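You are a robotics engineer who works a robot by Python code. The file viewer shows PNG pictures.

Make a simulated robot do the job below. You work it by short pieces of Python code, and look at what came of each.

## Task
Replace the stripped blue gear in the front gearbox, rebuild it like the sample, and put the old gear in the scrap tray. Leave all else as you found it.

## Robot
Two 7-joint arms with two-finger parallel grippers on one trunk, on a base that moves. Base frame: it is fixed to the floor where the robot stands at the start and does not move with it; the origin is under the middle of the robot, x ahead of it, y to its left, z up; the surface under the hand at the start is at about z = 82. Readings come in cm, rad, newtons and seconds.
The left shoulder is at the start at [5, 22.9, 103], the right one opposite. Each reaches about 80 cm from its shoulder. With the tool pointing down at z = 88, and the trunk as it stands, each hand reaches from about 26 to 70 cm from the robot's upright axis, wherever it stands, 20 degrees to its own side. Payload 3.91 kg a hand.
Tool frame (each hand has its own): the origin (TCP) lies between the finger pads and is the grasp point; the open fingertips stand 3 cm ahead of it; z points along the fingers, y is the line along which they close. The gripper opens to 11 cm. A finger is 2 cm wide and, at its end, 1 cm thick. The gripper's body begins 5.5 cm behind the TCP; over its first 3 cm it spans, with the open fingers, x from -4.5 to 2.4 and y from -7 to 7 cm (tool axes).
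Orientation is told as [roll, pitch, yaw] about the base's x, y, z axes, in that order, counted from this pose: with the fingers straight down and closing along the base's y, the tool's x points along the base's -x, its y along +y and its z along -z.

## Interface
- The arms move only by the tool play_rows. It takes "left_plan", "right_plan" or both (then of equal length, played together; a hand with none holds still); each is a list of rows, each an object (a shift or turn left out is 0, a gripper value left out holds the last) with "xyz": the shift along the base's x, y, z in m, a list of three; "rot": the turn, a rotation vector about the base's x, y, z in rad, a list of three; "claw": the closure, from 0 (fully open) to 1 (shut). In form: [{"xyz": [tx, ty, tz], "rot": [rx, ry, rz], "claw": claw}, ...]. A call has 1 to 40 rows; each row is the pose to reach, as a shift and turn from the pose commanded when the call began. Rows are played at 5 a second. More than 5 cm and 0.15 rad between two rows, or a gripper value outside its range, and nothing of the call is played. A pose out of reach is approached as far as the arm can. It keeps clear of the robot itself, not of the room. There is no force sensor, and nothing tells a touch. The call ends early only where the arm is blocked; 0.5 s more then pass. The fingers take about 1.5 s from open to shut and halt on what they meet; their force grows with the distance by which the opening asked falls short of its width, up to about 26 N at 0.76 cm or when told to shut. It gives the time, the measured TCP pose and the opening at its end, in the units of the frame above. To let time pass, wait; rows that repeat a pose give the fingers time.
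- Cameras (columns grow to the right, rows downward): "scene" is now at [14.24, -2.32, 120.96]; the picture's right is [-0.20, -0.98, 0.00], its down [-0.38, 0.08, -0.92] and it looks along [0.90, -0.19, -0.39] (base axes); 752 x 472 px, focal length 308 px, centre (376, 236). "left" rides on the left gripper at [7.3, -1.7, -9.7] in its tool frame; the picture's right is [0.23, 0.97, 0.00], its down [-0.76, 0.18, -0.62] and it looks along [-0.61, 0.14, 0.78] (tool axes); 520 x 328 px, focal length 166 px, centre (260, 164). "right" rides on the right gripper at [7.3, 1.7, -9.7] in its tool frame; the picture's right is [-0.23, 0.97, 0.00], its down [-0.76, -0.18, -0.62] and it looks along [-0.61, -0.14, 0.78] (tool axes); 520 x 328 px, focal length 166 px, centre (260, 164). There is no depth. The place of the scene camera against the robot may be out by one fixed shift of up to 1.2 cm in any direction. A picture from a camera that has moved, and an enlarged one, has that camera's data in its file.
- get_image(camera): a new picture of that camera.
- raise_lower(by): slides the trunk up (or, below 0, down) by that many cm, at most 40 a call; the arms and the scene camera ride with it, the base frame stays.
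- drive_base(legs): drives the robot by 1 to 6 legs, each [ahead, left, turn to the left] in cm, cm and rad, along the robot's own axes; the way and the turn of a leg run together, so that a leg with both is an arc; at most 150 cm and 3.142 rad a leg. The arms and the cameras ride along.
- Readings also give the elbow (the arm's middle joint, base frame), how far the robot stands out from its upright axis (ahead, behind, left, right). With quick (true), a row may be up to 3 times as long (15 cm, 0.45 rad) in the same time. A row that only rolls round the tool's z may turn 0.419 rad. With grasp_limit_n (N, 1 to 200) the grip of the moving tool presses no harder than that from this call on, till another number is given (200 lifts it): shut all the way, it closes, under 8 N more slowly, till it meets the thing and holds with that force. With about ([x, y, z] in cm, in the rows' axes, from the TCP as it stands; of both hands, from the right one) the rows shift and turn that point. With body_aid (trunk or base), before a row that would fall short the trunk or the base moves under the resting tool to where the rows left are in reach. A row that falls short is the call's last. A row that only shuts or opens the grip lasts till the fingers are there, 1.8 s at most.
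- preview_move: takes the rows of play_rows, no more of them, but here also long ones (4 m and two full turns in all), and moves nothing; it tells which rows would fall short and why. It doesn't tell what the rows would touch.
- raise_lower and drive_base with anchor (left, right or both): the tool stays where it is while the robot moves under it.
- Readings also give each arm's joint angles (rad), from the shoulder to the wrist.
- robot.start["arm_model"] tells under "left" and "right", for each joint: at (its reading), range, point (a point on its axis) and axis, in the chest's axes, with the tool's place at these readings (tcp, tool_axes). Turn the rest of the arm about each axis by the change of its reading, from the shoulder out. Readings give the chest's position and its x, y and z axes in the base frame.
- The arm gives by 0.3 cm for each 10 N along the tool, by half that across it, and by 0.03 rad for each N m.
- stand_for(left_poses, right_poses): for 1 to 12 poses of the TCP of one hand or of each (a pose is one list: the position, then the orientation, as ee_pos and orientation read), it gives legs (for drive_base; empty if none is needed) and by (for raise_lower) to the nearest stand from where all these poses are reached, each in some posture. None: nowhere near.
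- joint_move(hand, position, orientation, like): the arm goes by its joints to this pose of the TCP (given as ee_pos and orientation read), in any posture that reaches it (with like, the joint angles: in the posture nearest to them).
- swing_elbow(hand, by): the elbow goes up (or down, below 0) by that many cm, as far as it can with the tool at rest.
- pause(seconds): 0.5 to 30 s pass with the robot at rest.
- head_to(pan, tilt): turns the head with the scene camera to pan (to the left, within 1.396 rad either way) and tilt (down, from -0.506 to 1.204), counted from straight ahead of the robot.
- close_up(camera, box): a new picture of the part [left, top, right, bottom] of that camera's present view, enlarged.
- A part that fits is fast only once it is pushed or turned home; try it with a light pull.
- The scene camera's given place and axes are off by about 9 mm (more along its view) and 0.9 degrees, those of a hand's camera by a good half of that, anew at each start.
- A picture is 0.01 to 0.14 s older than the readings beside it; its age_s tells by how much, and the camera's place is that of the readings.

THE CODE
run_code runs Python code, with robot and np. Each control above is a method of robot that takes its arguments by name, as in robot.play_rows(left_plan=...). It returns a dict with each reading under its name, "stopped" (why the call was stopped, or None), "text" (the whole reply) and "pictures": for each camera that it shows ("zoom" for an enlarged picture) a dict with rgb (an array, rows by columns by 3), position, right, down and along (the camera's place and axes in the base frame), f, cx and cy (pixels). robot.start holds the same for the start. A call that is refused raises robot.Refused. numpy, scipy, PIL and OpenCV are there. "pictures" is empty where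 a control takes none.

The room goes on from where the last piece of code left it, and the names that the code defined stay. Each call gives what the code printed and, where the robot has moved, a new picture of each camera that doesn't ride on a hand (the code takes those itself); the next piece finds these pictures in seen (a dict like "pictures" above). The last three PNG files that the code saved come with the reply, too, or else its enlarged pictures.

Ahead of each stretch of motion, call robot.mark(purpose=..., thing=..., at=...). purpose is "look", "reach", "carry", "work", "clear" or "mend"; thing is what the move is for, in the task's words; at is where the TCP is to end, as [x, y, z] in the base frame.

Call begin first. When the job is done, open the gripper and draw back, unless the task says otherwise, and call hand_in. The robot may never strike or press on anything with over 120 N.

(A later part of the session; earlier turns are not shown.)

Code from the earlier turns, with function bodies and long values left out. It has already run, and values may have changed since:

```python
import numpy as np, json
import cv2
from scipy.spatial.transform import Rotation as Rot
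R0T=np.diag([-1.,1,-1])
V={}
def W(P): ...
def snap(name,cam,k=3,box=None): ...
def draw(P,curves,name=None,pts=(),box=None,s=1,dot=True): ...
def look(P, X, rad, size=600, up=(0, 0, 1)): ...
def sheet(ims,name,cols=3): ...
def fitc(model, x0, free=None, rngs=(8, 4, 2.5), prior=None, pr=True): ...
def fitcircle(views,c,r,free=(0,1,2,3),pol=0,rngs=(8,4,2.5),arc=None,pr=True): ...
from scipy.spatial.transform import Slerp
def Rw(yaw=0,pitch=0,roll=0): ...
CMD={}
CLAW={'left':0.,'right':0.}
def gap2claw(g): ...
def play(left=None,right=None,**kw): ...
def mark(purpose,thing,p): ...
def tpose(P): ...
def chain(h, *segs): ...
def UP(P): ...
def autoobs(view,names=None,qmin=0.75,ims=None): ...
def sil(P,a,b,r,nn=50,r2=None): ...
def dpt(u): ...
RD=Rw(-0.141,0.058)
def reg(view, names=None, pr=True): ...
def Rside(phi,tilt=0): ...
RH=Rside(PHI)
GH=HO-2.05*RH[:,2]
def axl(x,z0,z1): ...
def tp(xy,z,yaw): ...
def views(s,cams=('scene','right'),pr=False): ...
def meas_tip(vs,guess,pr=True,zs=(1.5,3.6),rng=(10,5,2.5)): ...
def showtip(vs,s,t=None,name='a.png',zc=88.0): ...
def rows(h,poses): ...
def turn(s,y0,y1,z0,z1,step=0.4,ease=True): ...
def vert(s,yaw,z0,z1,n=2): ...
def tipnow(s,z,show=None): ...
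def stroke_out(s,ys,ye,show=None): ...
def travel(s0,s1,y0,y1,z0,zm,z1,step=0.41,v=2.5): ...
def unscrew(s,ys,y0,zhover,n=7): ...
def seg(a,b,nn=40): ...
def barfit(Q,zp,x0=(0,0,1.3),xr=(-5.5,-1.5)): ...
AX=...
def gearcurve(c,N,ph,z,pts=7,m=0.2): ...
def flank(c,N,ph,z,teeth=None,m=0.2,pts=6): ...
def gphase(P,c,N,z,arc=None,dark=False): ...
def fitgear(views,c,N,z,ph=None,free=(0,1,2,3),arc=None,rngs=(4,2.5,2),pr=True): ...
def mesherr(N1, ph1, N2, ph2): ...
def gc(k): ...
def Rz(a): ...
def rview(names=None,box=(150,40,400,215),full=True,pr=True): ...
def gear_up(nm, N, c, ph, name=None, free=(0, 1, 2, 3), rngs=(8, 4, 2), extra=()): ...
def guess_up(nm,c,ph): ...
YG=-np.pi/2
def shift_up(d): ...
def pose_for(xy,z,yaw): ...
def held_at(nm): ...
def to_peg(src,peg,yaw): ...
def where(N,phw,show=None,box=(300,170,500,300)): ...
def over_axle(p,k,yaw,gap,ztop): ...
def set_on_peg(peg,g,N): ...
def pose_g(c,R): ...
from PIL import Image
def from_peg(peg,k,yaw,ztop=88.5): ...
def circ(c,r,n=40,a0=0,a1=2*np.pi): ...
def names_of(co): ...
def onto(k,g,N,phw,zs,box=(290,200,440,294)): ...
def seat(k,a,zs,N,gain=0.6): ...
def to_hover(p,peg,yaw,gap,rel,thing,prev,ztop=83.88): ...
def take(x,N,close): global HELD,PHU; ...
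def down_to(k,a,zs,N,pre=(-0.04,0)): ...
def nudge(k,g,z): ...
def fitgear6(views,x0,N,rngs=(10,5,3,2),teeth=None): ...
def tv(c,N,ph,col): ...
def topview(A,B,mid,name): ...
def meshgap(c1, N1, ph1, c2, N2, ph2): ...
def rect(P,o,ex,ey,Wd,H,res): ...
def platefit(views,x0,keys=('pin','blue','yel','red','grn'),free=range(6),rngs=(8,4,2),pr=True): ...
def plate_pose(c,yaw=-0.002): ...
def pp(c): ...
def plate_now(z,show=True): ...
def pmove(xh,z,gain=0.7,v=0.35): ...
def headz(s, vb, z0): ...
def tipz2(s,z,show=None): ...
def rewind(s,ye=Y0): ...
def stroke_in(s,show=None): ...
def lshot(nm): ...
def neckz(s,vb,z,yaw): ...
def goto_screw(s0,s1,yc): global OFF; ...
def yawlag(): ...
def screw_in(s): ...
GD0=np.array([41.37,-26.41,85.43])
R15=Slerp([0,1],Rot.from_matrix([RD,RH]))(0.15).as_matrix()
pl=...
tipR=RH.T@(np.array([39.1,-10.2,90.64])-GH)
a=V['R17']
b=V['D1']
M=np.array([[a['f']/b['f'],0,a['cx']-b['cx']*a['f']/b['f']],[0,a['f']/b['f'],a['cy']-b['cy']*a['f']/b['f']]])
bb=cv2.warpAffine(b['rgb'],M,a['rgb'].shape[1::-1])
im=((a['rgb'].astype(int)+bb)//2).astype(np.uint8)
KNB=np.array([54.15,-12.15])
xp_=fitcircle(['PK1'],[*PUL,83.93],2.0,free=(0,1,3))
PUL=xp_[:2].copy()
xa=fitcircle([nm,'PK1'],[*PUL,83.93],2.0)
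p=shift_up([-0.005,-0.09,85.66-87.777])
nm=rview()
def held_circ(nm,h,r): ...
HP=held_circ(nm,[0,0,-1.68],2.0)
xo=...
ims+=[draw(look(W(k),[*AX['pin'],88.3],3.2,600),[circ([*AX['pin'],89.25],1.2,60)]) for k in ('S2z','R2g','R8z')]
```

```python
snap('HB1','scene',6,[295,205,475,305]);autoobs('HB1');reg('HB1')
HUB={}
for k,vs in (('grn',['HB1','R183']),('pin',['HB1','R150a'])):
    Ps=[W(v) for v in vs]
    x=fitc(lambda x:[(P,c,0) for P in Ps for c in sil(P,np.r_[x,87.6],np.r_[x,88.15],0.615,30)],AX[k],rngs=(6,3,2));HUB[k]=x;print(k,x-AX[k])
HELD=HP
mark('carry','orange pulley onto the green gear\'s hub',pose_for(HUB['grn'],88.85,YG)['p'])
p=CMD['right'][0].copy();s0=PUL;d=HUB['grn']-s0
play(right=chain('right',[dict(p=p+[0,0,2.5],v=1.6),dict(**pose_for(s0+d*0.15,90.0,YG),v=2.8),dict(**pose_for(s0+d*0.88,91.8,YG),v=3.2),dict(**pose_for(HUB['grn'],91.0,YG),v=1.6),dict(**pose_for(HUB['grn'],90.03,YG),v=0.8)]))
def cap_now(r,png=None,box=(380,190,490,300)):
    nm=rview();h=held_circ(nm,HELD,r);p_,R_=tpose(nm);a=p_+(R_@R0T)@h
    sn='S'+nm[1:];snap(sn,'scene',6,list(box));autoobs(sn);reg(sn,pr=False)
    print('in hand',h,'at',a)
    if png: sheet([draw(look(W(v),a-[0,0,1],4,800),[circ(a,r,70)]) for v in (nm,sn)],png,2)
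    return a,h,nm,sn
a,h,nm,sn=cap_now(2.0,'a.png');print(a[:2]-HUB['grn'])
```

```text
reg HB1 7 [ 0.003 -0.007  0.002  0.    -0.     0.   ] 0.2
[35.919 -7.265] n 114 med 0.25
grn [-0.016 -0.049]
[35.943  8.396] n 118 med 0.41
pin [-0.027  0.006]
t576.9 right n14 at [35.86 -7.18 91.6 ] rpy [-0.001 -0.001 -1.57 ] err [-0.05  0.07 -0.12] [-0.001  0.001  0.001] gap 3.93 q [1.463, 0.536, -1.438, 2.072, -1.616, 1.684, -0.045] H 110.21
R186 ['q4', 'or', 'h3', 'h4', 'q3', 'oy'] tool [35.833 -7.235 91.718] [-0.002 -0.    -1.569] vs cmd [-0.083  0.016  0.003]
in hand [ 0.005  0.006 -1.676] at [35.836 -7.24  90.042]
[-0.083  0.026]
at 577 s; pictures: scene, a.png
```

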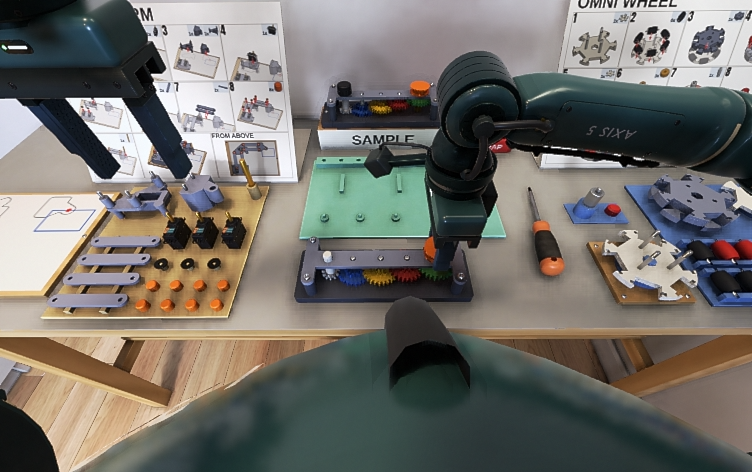

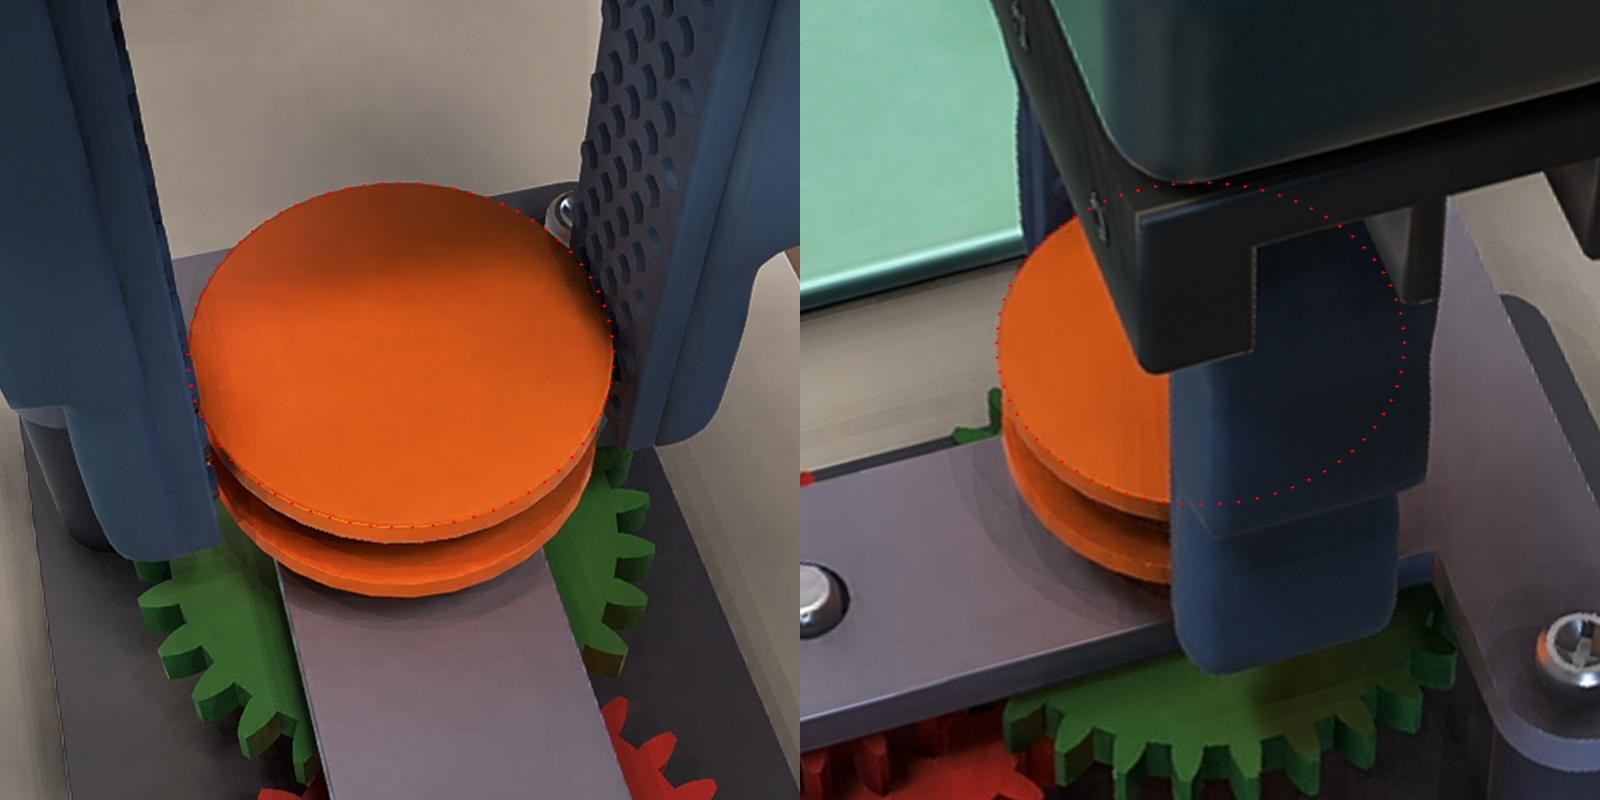

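```python
mark('work','orange pulley, pressed home',pose_for(HUB['grn'],88.85,YG)['p'])
p0=CMD['right'][0]+[0.03,-0.01,0];R=CMD['right'][1];cl=CLAW['right'];zt=a[2]
play(right=[(p0+[0,0,z-zt],R,cl) for z in (89.8,89.55,89.3,89.05,88.8)])
a,h,nm,sn=cap_now(2.0,'a.png');print(a[:2]-HUB['grn'])
```

```text
t578.1 right n5 at [35.93 -7.05 90.55] rpy [-0.001 -0.001 -1.57 ] err [-0.02  0.21  0.08] [-0.001  0.001  0.001] gap 3.93 q [1.442, 0.536, -1.454, 2.068, -1.644, 1.669, -0.051] H 110.18
R187 ['q4', 'or', 'h4', 'q3', 'oy'] tool [35.923 -7.184 90.639] [-0.001  0.    -1.569] vs cmd [-0.022  0.076  0.165]
in hand [ 0.009  0.004 -1.678] at [35.927 -7.193 88.961]
[0.008 0.073]
at 578 s; pictures: scene, a.png
```

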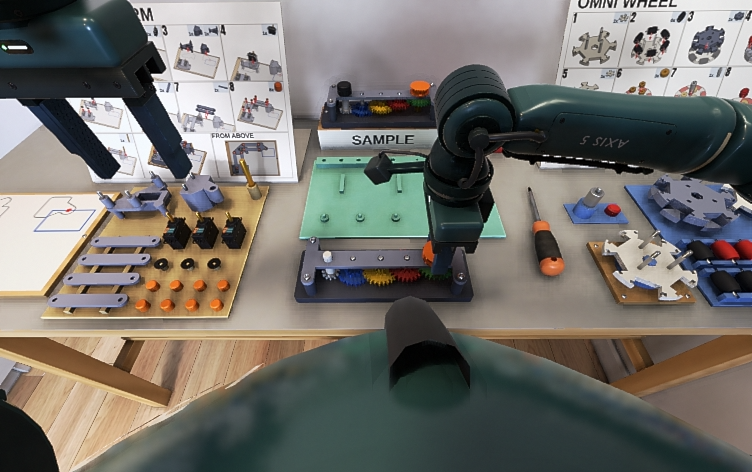

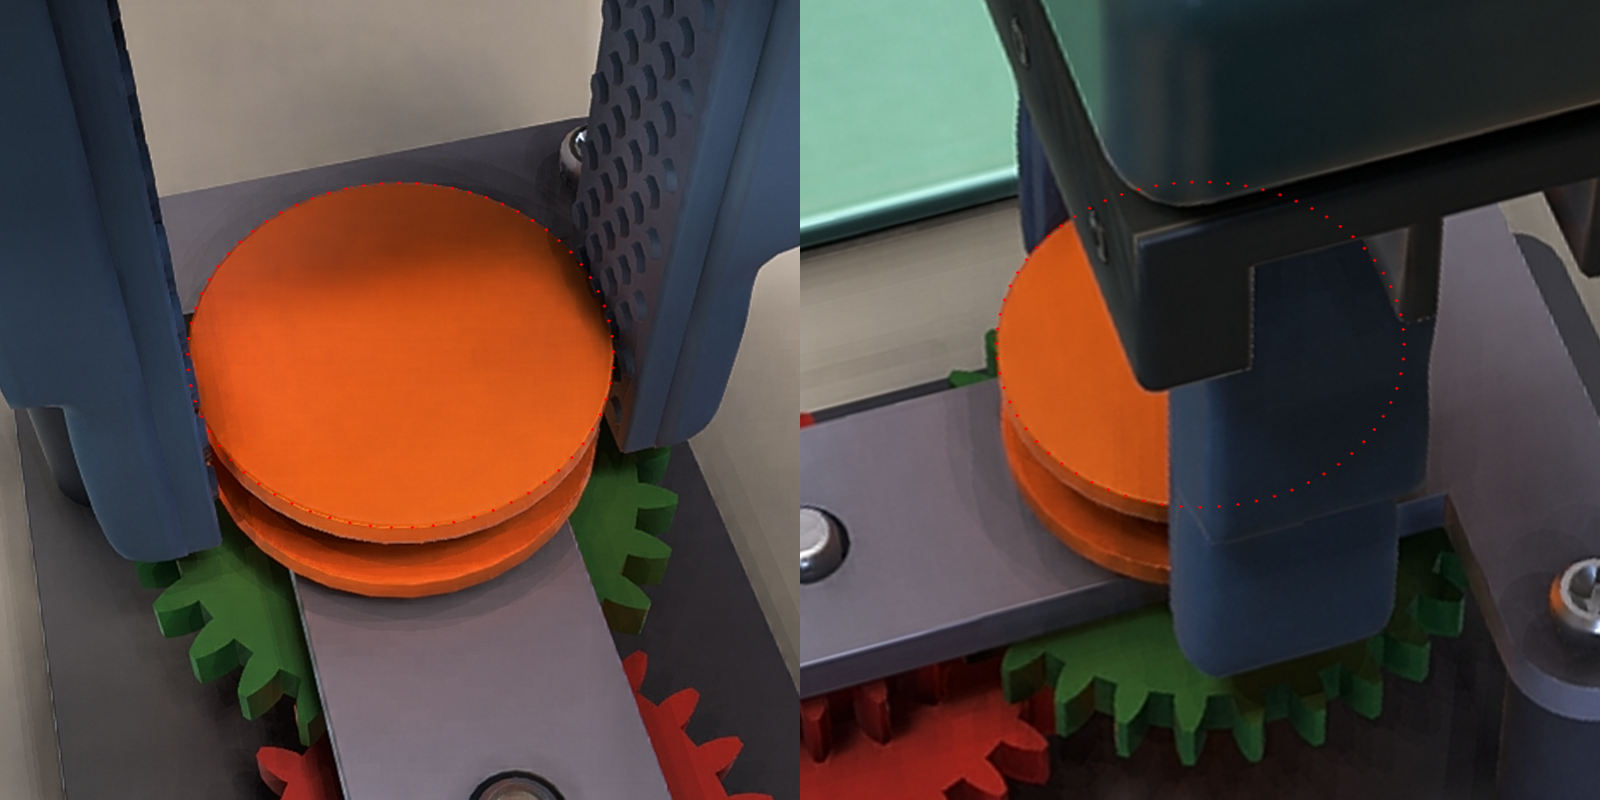

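```python
play(right=[(p0+[0,0,z-zt],R,cl) for z in (88.5,88.25,88.1)])
a,h,nm,sn=cap_now(2.0,'a.png');print(a[:2]-HUB['grn'])
```

```text
t578.9 right n3 at [35.84 -7.11 90.43] rpy [ 0.001 -0.001 -1.57 ] err [-0.1   0.15  0.66] [-0.001 -0.001  0.001] gap 3.93 q [1.44, 0.536, -1.456, 2.066, -1.649, 1.665, -0.051] H 110.16
R188 ['q4', 'or', 'h4', 'q3', 'oy'] tool [35.915 -7.178 90.525] [ 0.002  0.    -1.569] vs cmd [-0.031  0.082  0.752]
in hand [ 0.001  0.007 -1.662] at [35.925 -7.179 88.862]
[0.006 0.086]
at 579 s; pictures: scene, a.png
```

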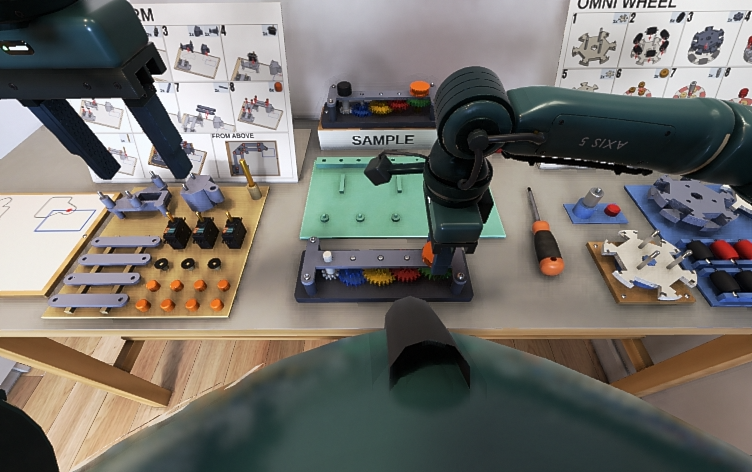

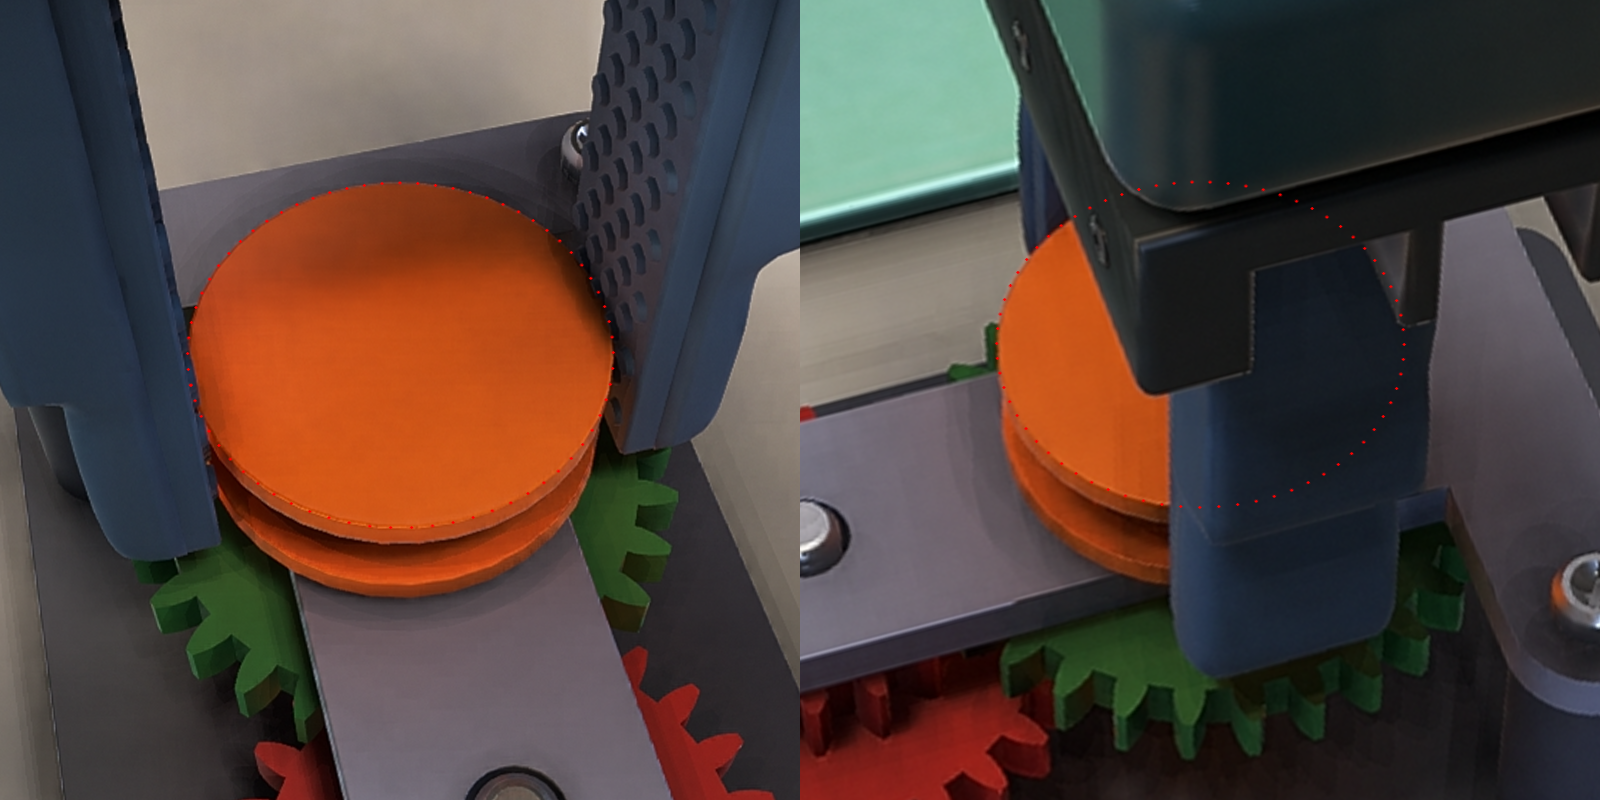

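```python
play(right=[(p0+[0,0,z-zt],R,cl) for z in (88.6,89.0,89.22)])
a,h,nm2,sn2=cap_now(2.0,'a.png')
T28=[i for i in range(28) if abs(np.cos(0.084+2*np.pi*i/28))>0.6 and np.sin(0.084+2*np.pi*i/28)>0.2]
for v in (nm,nm2):
    x=fitgear([v],HUB['grn'],28,86.55,ph=0.084,free=(2,3),arc=(np.pi*0.8,0.3))
```

```text
t579.7 right n3 at [35.94 -7.35 90.56] rpy [-0.002 -0.001 -1.57 ] err [-0.   -0.09 -0.33] [-0.001  0.002  0.001] gap 3.93 q [1.456, 0.539, -1.47, 2.07, -1.635, 1.656, -0.051] H 110.14
R189 ['q4', 'or', 'h4', 'q3', 'oy'] tool [35.936 -7.277 90.596] [-0.003 -0.001 -1.569] vs cmd [-0.009 -0.016 -0.297]
in hand [-0.014  0.008 -1.627] at [35.94  -7.263 88.969]
28 [35.919 -7.265 86.348  0.1  ] ph deg 5.7 n 28 med 0.46
28 [35.919 -7.265 86.683  0.078] ph deg 4.4 n 36 med 0.23
at 580 s; pictures: scene, a.png
```

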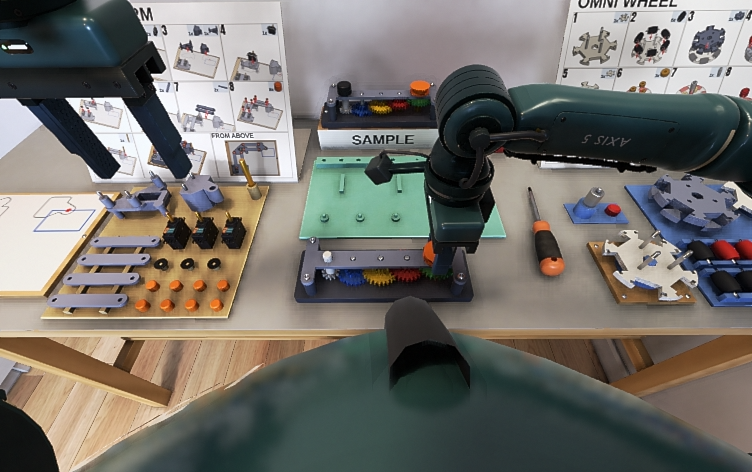

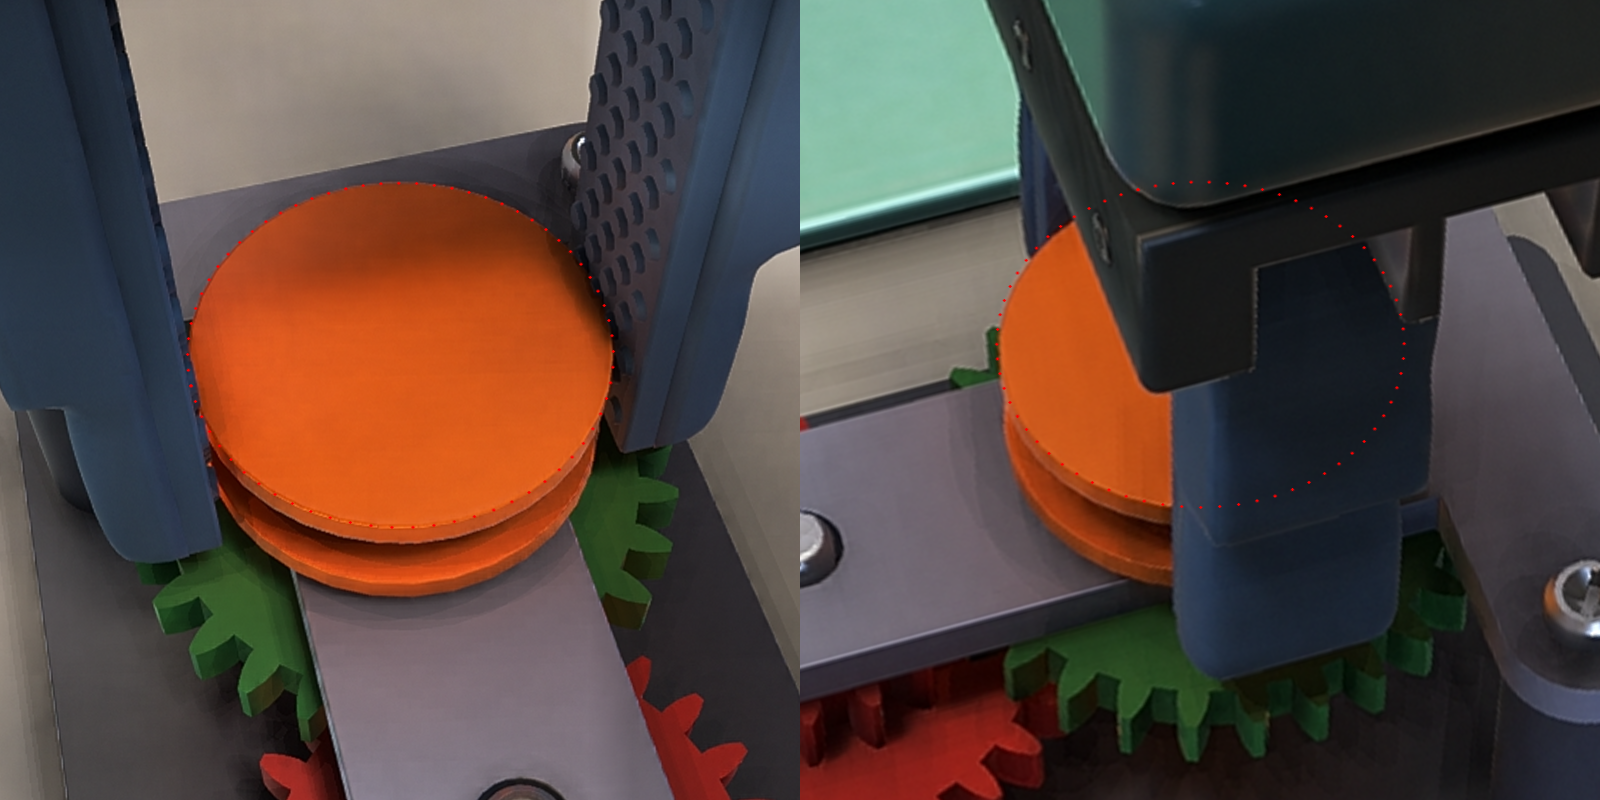

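```python
KNB=np.array([54.07,-12.12])
p=p0+[0,0,88.83-zt]
mark('clear','orange pulley',p+[0,0,3])
play(right=[(p,R,cl),(p,R,gap2claw(5.0))])
mark('reach','black knob',[*KNB,85.72])
d=np.r_[KNB-p[:2],0]
play(right=chain('right',[dict(p=p+[0,0,1.8],v=1.3),dict(p=p+d*0.1+[0,0,2.9],v=2.0),dict(p=[*(p+d*0.55)[:2],92.4],gap=4.2,v=3.2),dict(p=[*(p+d*0.96)[:2],90.0],v=2.4),dict(p=[*KNB,88.1],v=1.3)]))
nm=rview()
snap('HB2','scene',6,[295,205,475,305]);autoobs('HB2');reg('HB2')
xq=fitcircle(['HB2'],[*HUB['grn'],88.85],2.0,free=(0,1))
def knobmodel(P,c,rr=1.49):
    # far top edge of the round band and its two sides
    a=np.arctan2(*(np.array(c[:2])-P['position'][:2])[::-1]);return [(P,circ(np.array(c)-[0,0,0.2],rr,60,a-1.5,a+1.5),0)]
xk=fitc(lambda x:sum([knobmodel(W(v),x[:3],x[3]) for v in (nm,'PK1')],[]),[*KNB,84.43,1.49])
sheet([draw(look(W(v),xk[:3]-[0,0,0.9],2.6,800),[knobmodel(W(v),xk[:3],xk[3])[0][1],circ([*xk[:2],82.58],1.49,60)]) for v in (nm,'PK1')],'a.png',2)
xk0=fitc(lambda x:sum([knobmodel(W(v),x[:3],xk[3]) for v in ('S2z','R2g','R8z')],[]),[*AX['pin'],89.28])
draw(W('HB2'),[circ(xq[:3],2.0,70)],'b.png')
print(guess_up(nm,xk[:3],0)[0])
```

```text
t580.4 right n2 at [35.82 -7.31 90.45] rpy [ 0.001  0.001 -1.569] err [-0.13 -0.05 -0.05] [ 0.001 -0.001  0.002] gap 5.01 q [1.454, 0.541, -1.47, 2.07, -1.641, 1.653, -0.052] H 110.18
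t583.5 right n13 at [ 53.97 -12.01  88.13] rpy [-0.004  0.003 -1.568] err [-0.1   0.11  0.03] [0.003 0.004 0.003] gap 4.3 q [1.445, 0.442, -1.471, 1.34, -1.688, 1.588, -0.682] H 110.17
R190 ['h1', 'h2', 'h3', 'h4', 'q4', 'q3'] tool [ 54.022 -12.143  88.099] [-0.004  0.003 -1.568] vs cmd [-0.048 -0.023 -0.001]
reg HB2 7 [ 0.003 -0.007  0.001  0.    -0.     0.   ] 0.3
[35.944 -7.261 88.85   2.   ] n 80 med 0.03
[ 54.171 -12.149  84.457   1.487] n 120 med 0.38
[35.956  8.383 89.373] n 178 med 0.48
[ 0.016  0.164 -3.642]
at 583 s; pictures: scene, a.png, b.png
```

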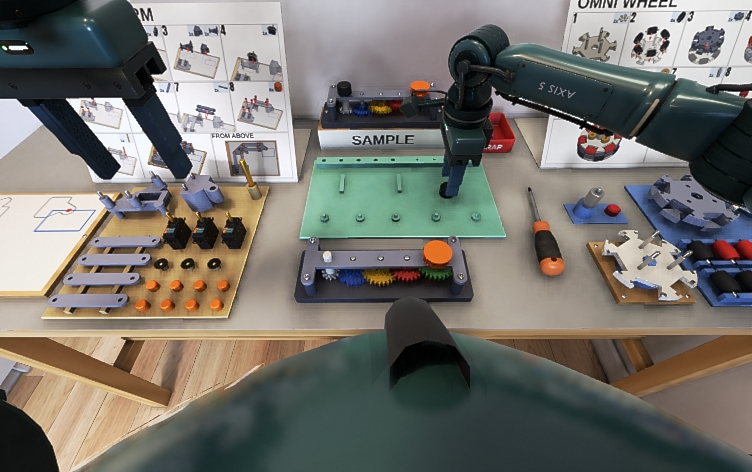

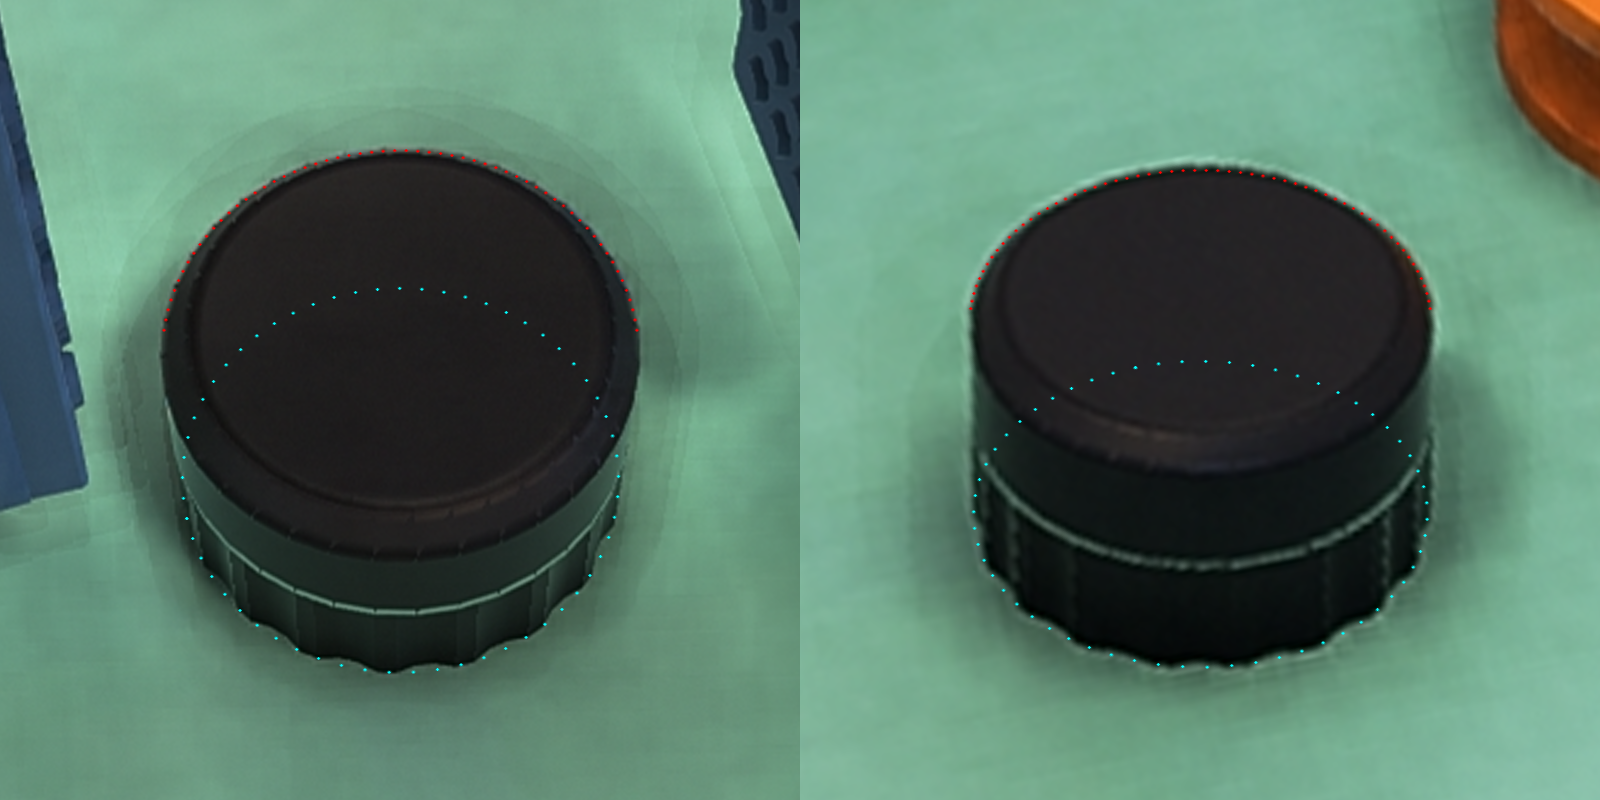

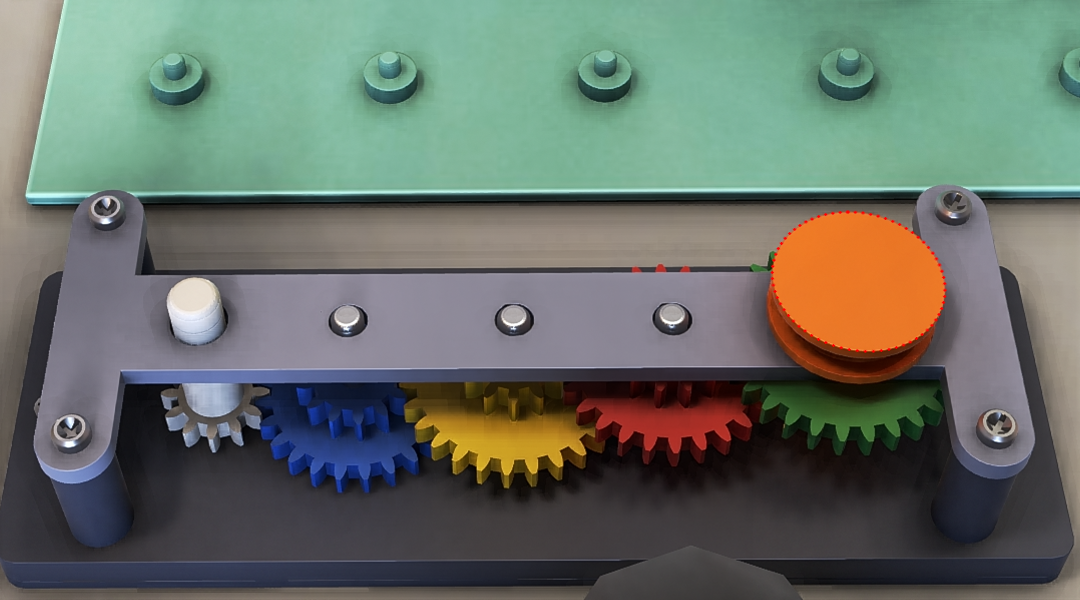

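```python
p=shift_up([0.016,0.13,85.76-88.099])
play(right=chain('right',[dict(p=p,v=0.9)],2.0))
nm=rview();hk=guess_up(nm,xk[:3],0)[0];print('by world',hk)
def knob_in_hand(nm,h,png=None):
    Q=UP(nm);a=np.arctan2(*(np.array(h[:2])-Q['position'][:2])[::-1])
    m=lambda x:[(Q,circ(np.array(x)-[0,0,0.2],1.487,40,a-0.95,a+0.95),0),(Q,circ(np.array(x)-[0,0,1.877],1.47,40,a+np.pi-0.9,a+np.pi+0.9),0)]
    x=fitc(m,h,free=(0,1),rngs=(6,3,2),pr=False)
    if png: draw(look(Q,x-[0,0,0.9],2.6,800),[c for _,c,_ in m(x)],png)
    return x
HELD=knob_in_hand(nm,hk*[1,0,1],'b.png');print(HELD);KREF=V[nm]['rgb'].copy()
assert np.abs(HELD[:2]).max()<0.2
mark('carry',"black knob onto the grey pinion's hub",pose_for(HUB['pin'],89.36,YG)['p'])
p=CMD['right'][0].copy();s0=xk[:2];d=HUB['pin']-s0
rp=chain('right',[dict(p=p+[0,0,2.5],v=1.6),dict(**pose_for(s0+d*0.15,90.3,YG),v=2.8),dict(**pose_for(s0+d*0.88,92.2,YG),v=3.3),dict(**pose_for(HUB['pin'],91.5,YG),v=1.6),dict(**pose_for(HUB['pin'],90.53,YG),v=0.8)])
LREST=np.array([31,30,107.0])
lp=chain('left',[dict(p=LREST,v=1.2)])
play(right=rp,left=lp)
def knob_now(png='a.png'):
    nm=rview();p_,R_=tpose(nm);h=knob_in_hand(nm,HELD);a=p_+(R_@R0T)@h
    sn='S'+nm[1:];snap(sn,'scene',6,[280,190,390,300]);autoobs(sn);reg(sn,pr=False)
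    print('in hand',h,'at',a,'off',a[:2]-HUB['pin'])
    sheet([draw(look(W(v),a-[0,0,1.3],3.2,800),[circ(a-[0,0,0.2],1.487,50),circ(a-[0,0,1.877],1.49,50)]) for v in (nm,sn)],png,2)
    return a,h,nm,sn
a,h,nm,sn=knob_now()
```

```text
t585.2 right n6 at [ 54.28 -12.06  85.76] rpy [-0.004  0.003 -1.568] err [ 0.08  0.08 -0.  ] [0.003 0.004 0.003] gap 2.94 q [1.41, 0.433, -1.489, 1.318, -1.71, 1.548, -0.693] H 110.17
R191 ['h1', 'h2', 'h3', 'h4', 'q4', 'q3'] tool [ 54.188 -12.096  85.761] [-0.003  0.004 -1.568] vs cmd [-0.012  0.04   0.   ]
by world [ 0.058 -0.013 -1.304]
[ 0.051 -0.008 -1.304]
t588.6 left n15 at [ 31.07  30.09 106.99] rpy [ 0.002 -0.003 -0.003] err [ 0.07  0.09 -0.01] [ 0.002 -0.003 -0.003] gap 5.98 q [2.086, 1.299, -1.534, 2.204, -1.131, 1.906, -2.161] H 110.17
t588.6 right n15 at [35.94  8.55 91.62] rpy [ 0.     0.002 -1.57 ] err [-0.01  0.1  -0.21] [0.002 0.    0.001] gap 2.93 q [1.491, 0.017, -1.473, 1.663, -1.641, 1.672, 0.065] H 110.17
R192 ['q1', 'q2', 'q3', 'q4', 'h1', 'h2', 'h3', 'h4', 'H4', 'H5'] tool [35.94   8.542 91.783] [-0.001  0.001 -1.569] vs cmd [-0.01   0.096 -0.051]
in hand [ 0.047  0.009 -1.304] at [35.947  8.496 90.479] off [0.005 0.1  ]
at 589 s; pictures: scene, b.png, a.png
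```

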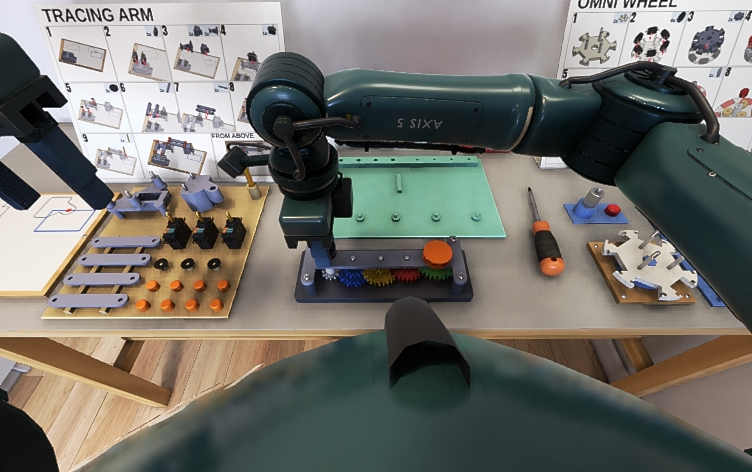

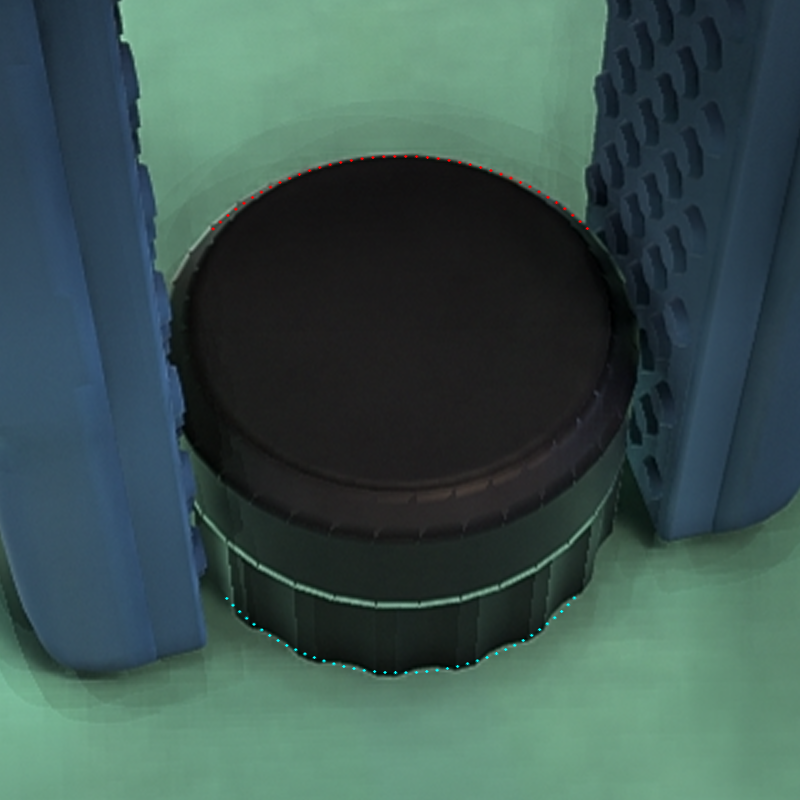

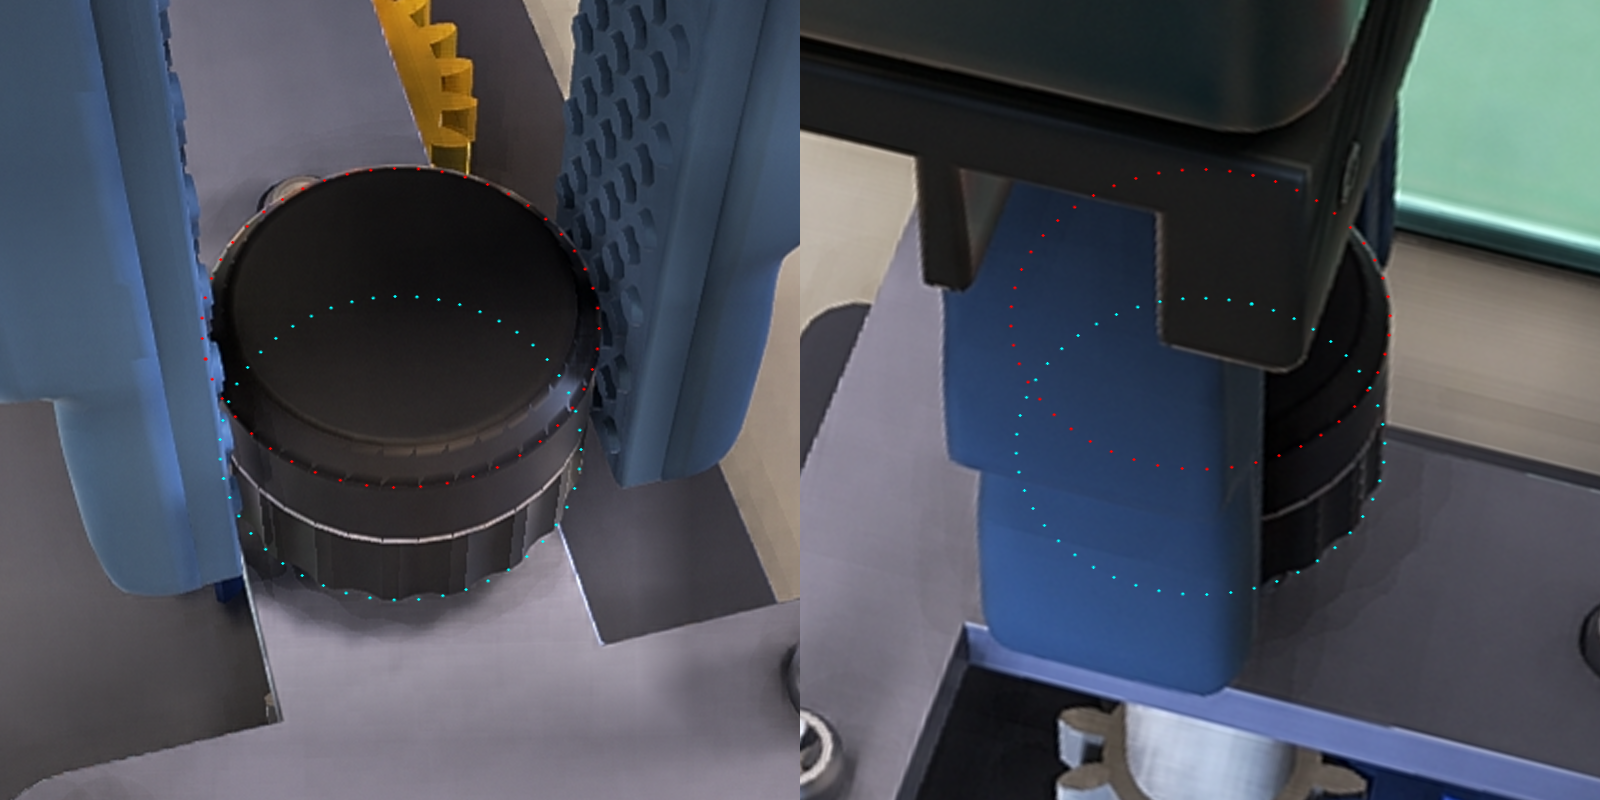

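```python
mark('work','black knob, pressed home',pose_for(HUB['pin'],89.36,YG)['p'])
p0=CMD['right'][0]+[-0.01,-0.07,0];R=CMD['right'][1];cl=CLAW['right'];zt=a[2]+0.04
play(right=[(p0+[0,0,z-zt],R,cl) for z in (90.38,90.1,89.82,89.55,89.3)])
a,h,nm,sn=knob_now()
```

```text
t589.8 right n5 at [35.97  8.38 90.67] rpy [ 0.001  0.004 -1.57 ] err [ 0.03 -0.    0.05] [ 0.004 -0.001  0.001] gap 2.93 q [1.473, 0.024, -1.491, 1.669, -1.66, 1.655, 0.063] H 110.16
R193 ['q1', 'q2', 'q3', 'q4', 'oy', 'h1', 'h2', 'h3', 'h4', 'H5'] tool [35.963  8.374 90.753] [-0.001  0.002 -1.569] vs cmd [ 0.023 -0.003  0.137]
in hand [ 0.048  0.008 -1.304] at [35.971  8.329 89.449] off [ 0.028 -0.067]
at 590 s; pictures: scene, a.png
```

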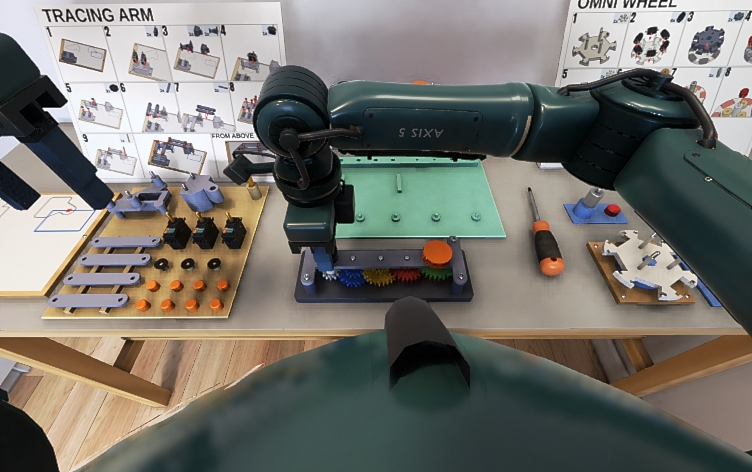

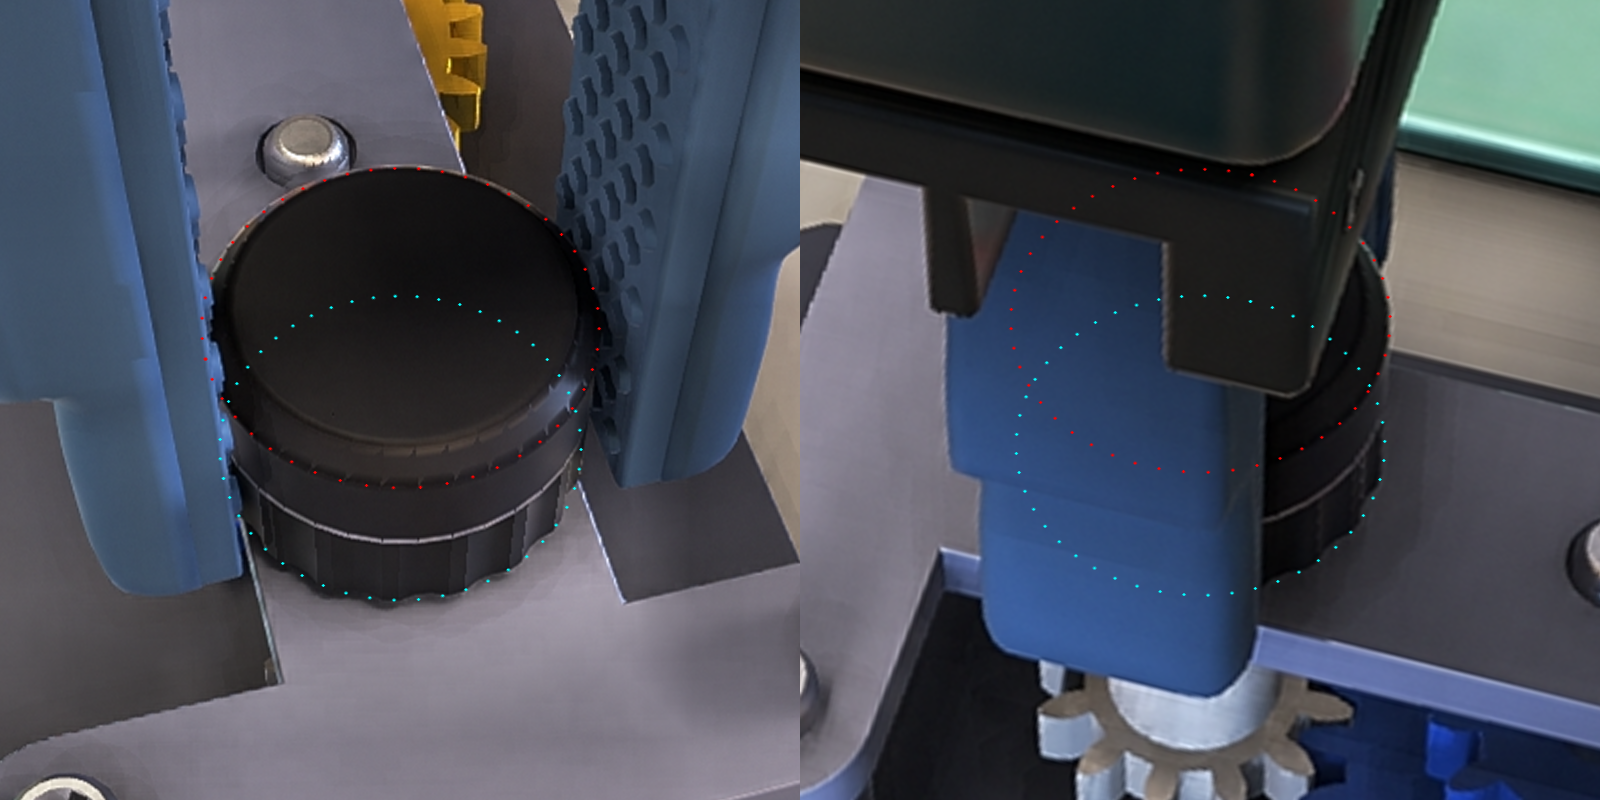

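```python
p0=p0+[0,0.02,0]
play(right=[(p0+[0,0,z-zt],R,cl) for z in (89.0,88.75,88.58)])
a,h,nm,sn=knob_now()
```

```text
t590.8 right n3 at [36.04  8.51 90.62] rpy [ 0.002  0.002 -1.571] err [0.1  0.12 0.72] [ 0.002 -0.002 -0.   ] gap 2.94 q [1.471, 0.021, -1.494, 1.663, -1.665, 1.653, 0.061] H 110.27
R194 ['q1', 'q2', 'q3', 'oy', 'ob', 'h1', 'h2', 'h3', 'h4', 'H5', 'q4'] tool [35.963  8.502 90.647] [ 0.001  0.002 -1.568] vs cmd [0.023 0.106 0.752]
in hand [ 0.079  0.    -1.304] at [35.966  8.426 89.343] off [0.023 0.03 ]
at 591 s; pictures: scene, a.png
```

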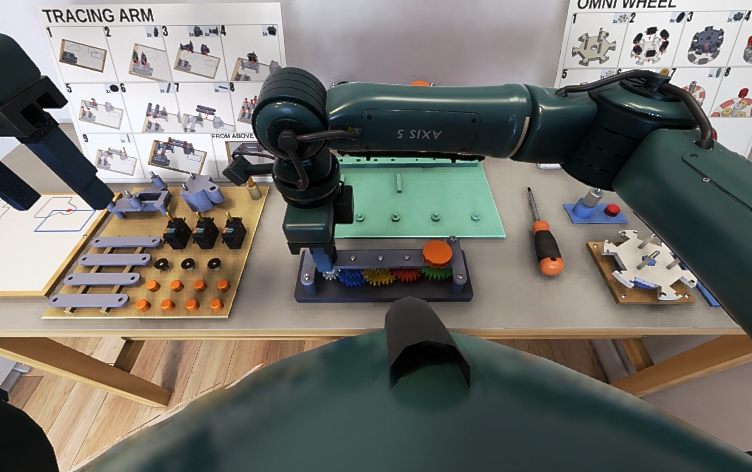

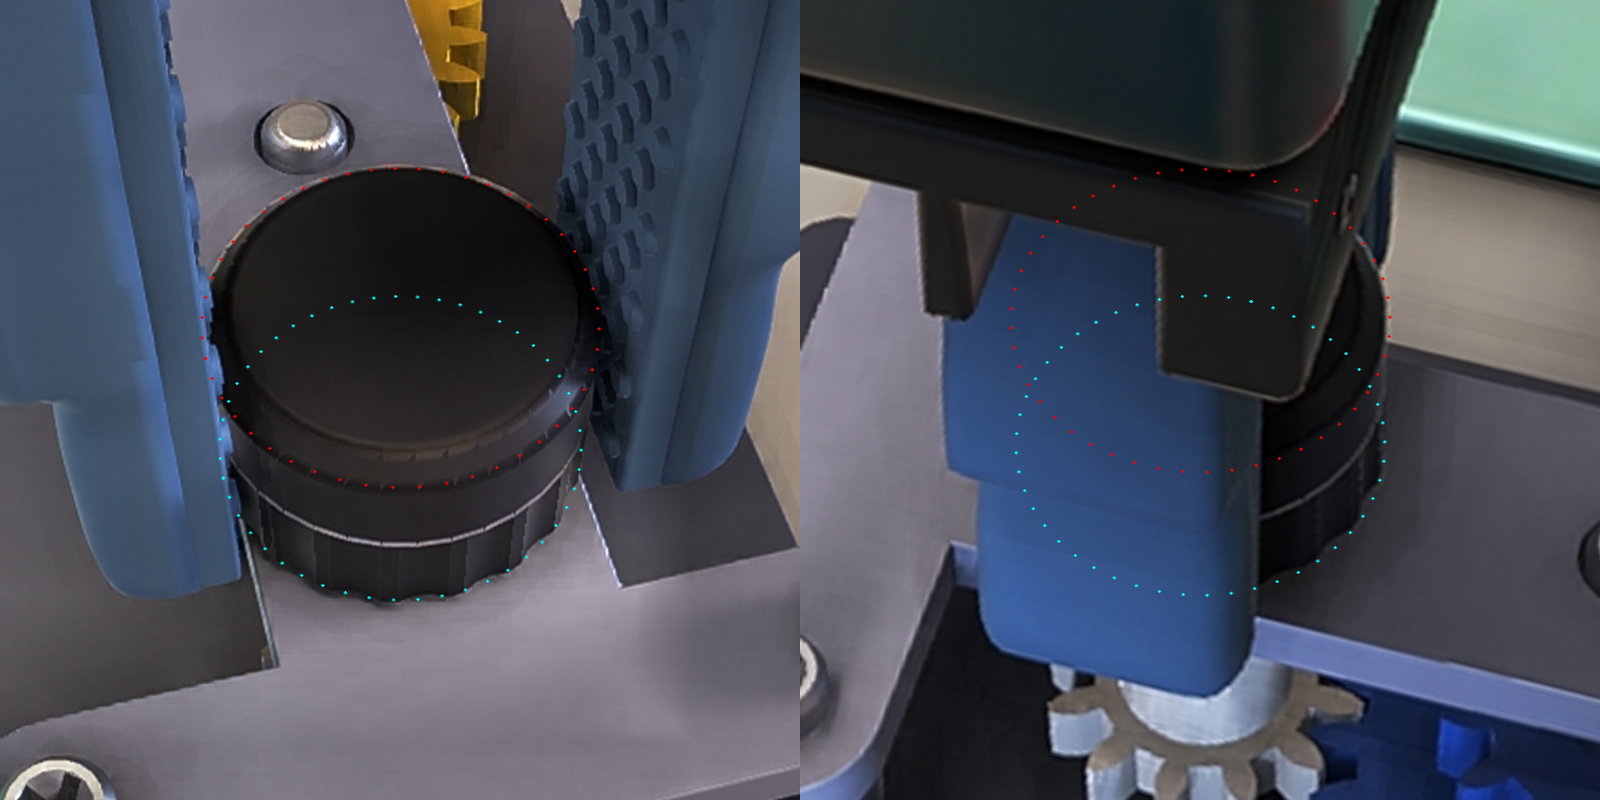

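```python
play(right=[(p0+[0,0,z-zt],R,cl) for z in (89.1,89.5,89.68)])
a,h,nm2,sn2=knob_now()
for v in (sn,sn2):
    x=fitgear([v],AX['pin'],12,84.13,ph=0.014,free=(1,2,3),arc=(np.pi,1.7))
```

```text
t591.6 right n3 at [35.97  8.6  90.57] rpy [ 0.     0.    -1.571] err [ 0.03  0.2  -0.43] [ 0.  0. -0.] gap 2.93 q [1.475, 0.021, -1.492, 1.667, -1.66, 1.655, 0.065] H 110.14
R195 ['q1', 'q2', 'q3', 'q4', 'oy', 'h1', 'h2', 'h3', 'h4', 'H5'] tool [35.933  8.515 90.702] [-0.001  0.    -1.569] vs cmd [-0.007  0.118 -0.294]
in hand [ 0.08   0.005 -1.304] at [35.938  8.435 89.397] off [-0.005  0.039]
12 [35.97   8.383 84.105  0.025] ph deg 1.4 n 66 med 0.2
12 [35.97   8.395 84.107  0.025] ph deg 1.4 n 63 med 0.24
at 592 s; pictures: scene, a.png
```

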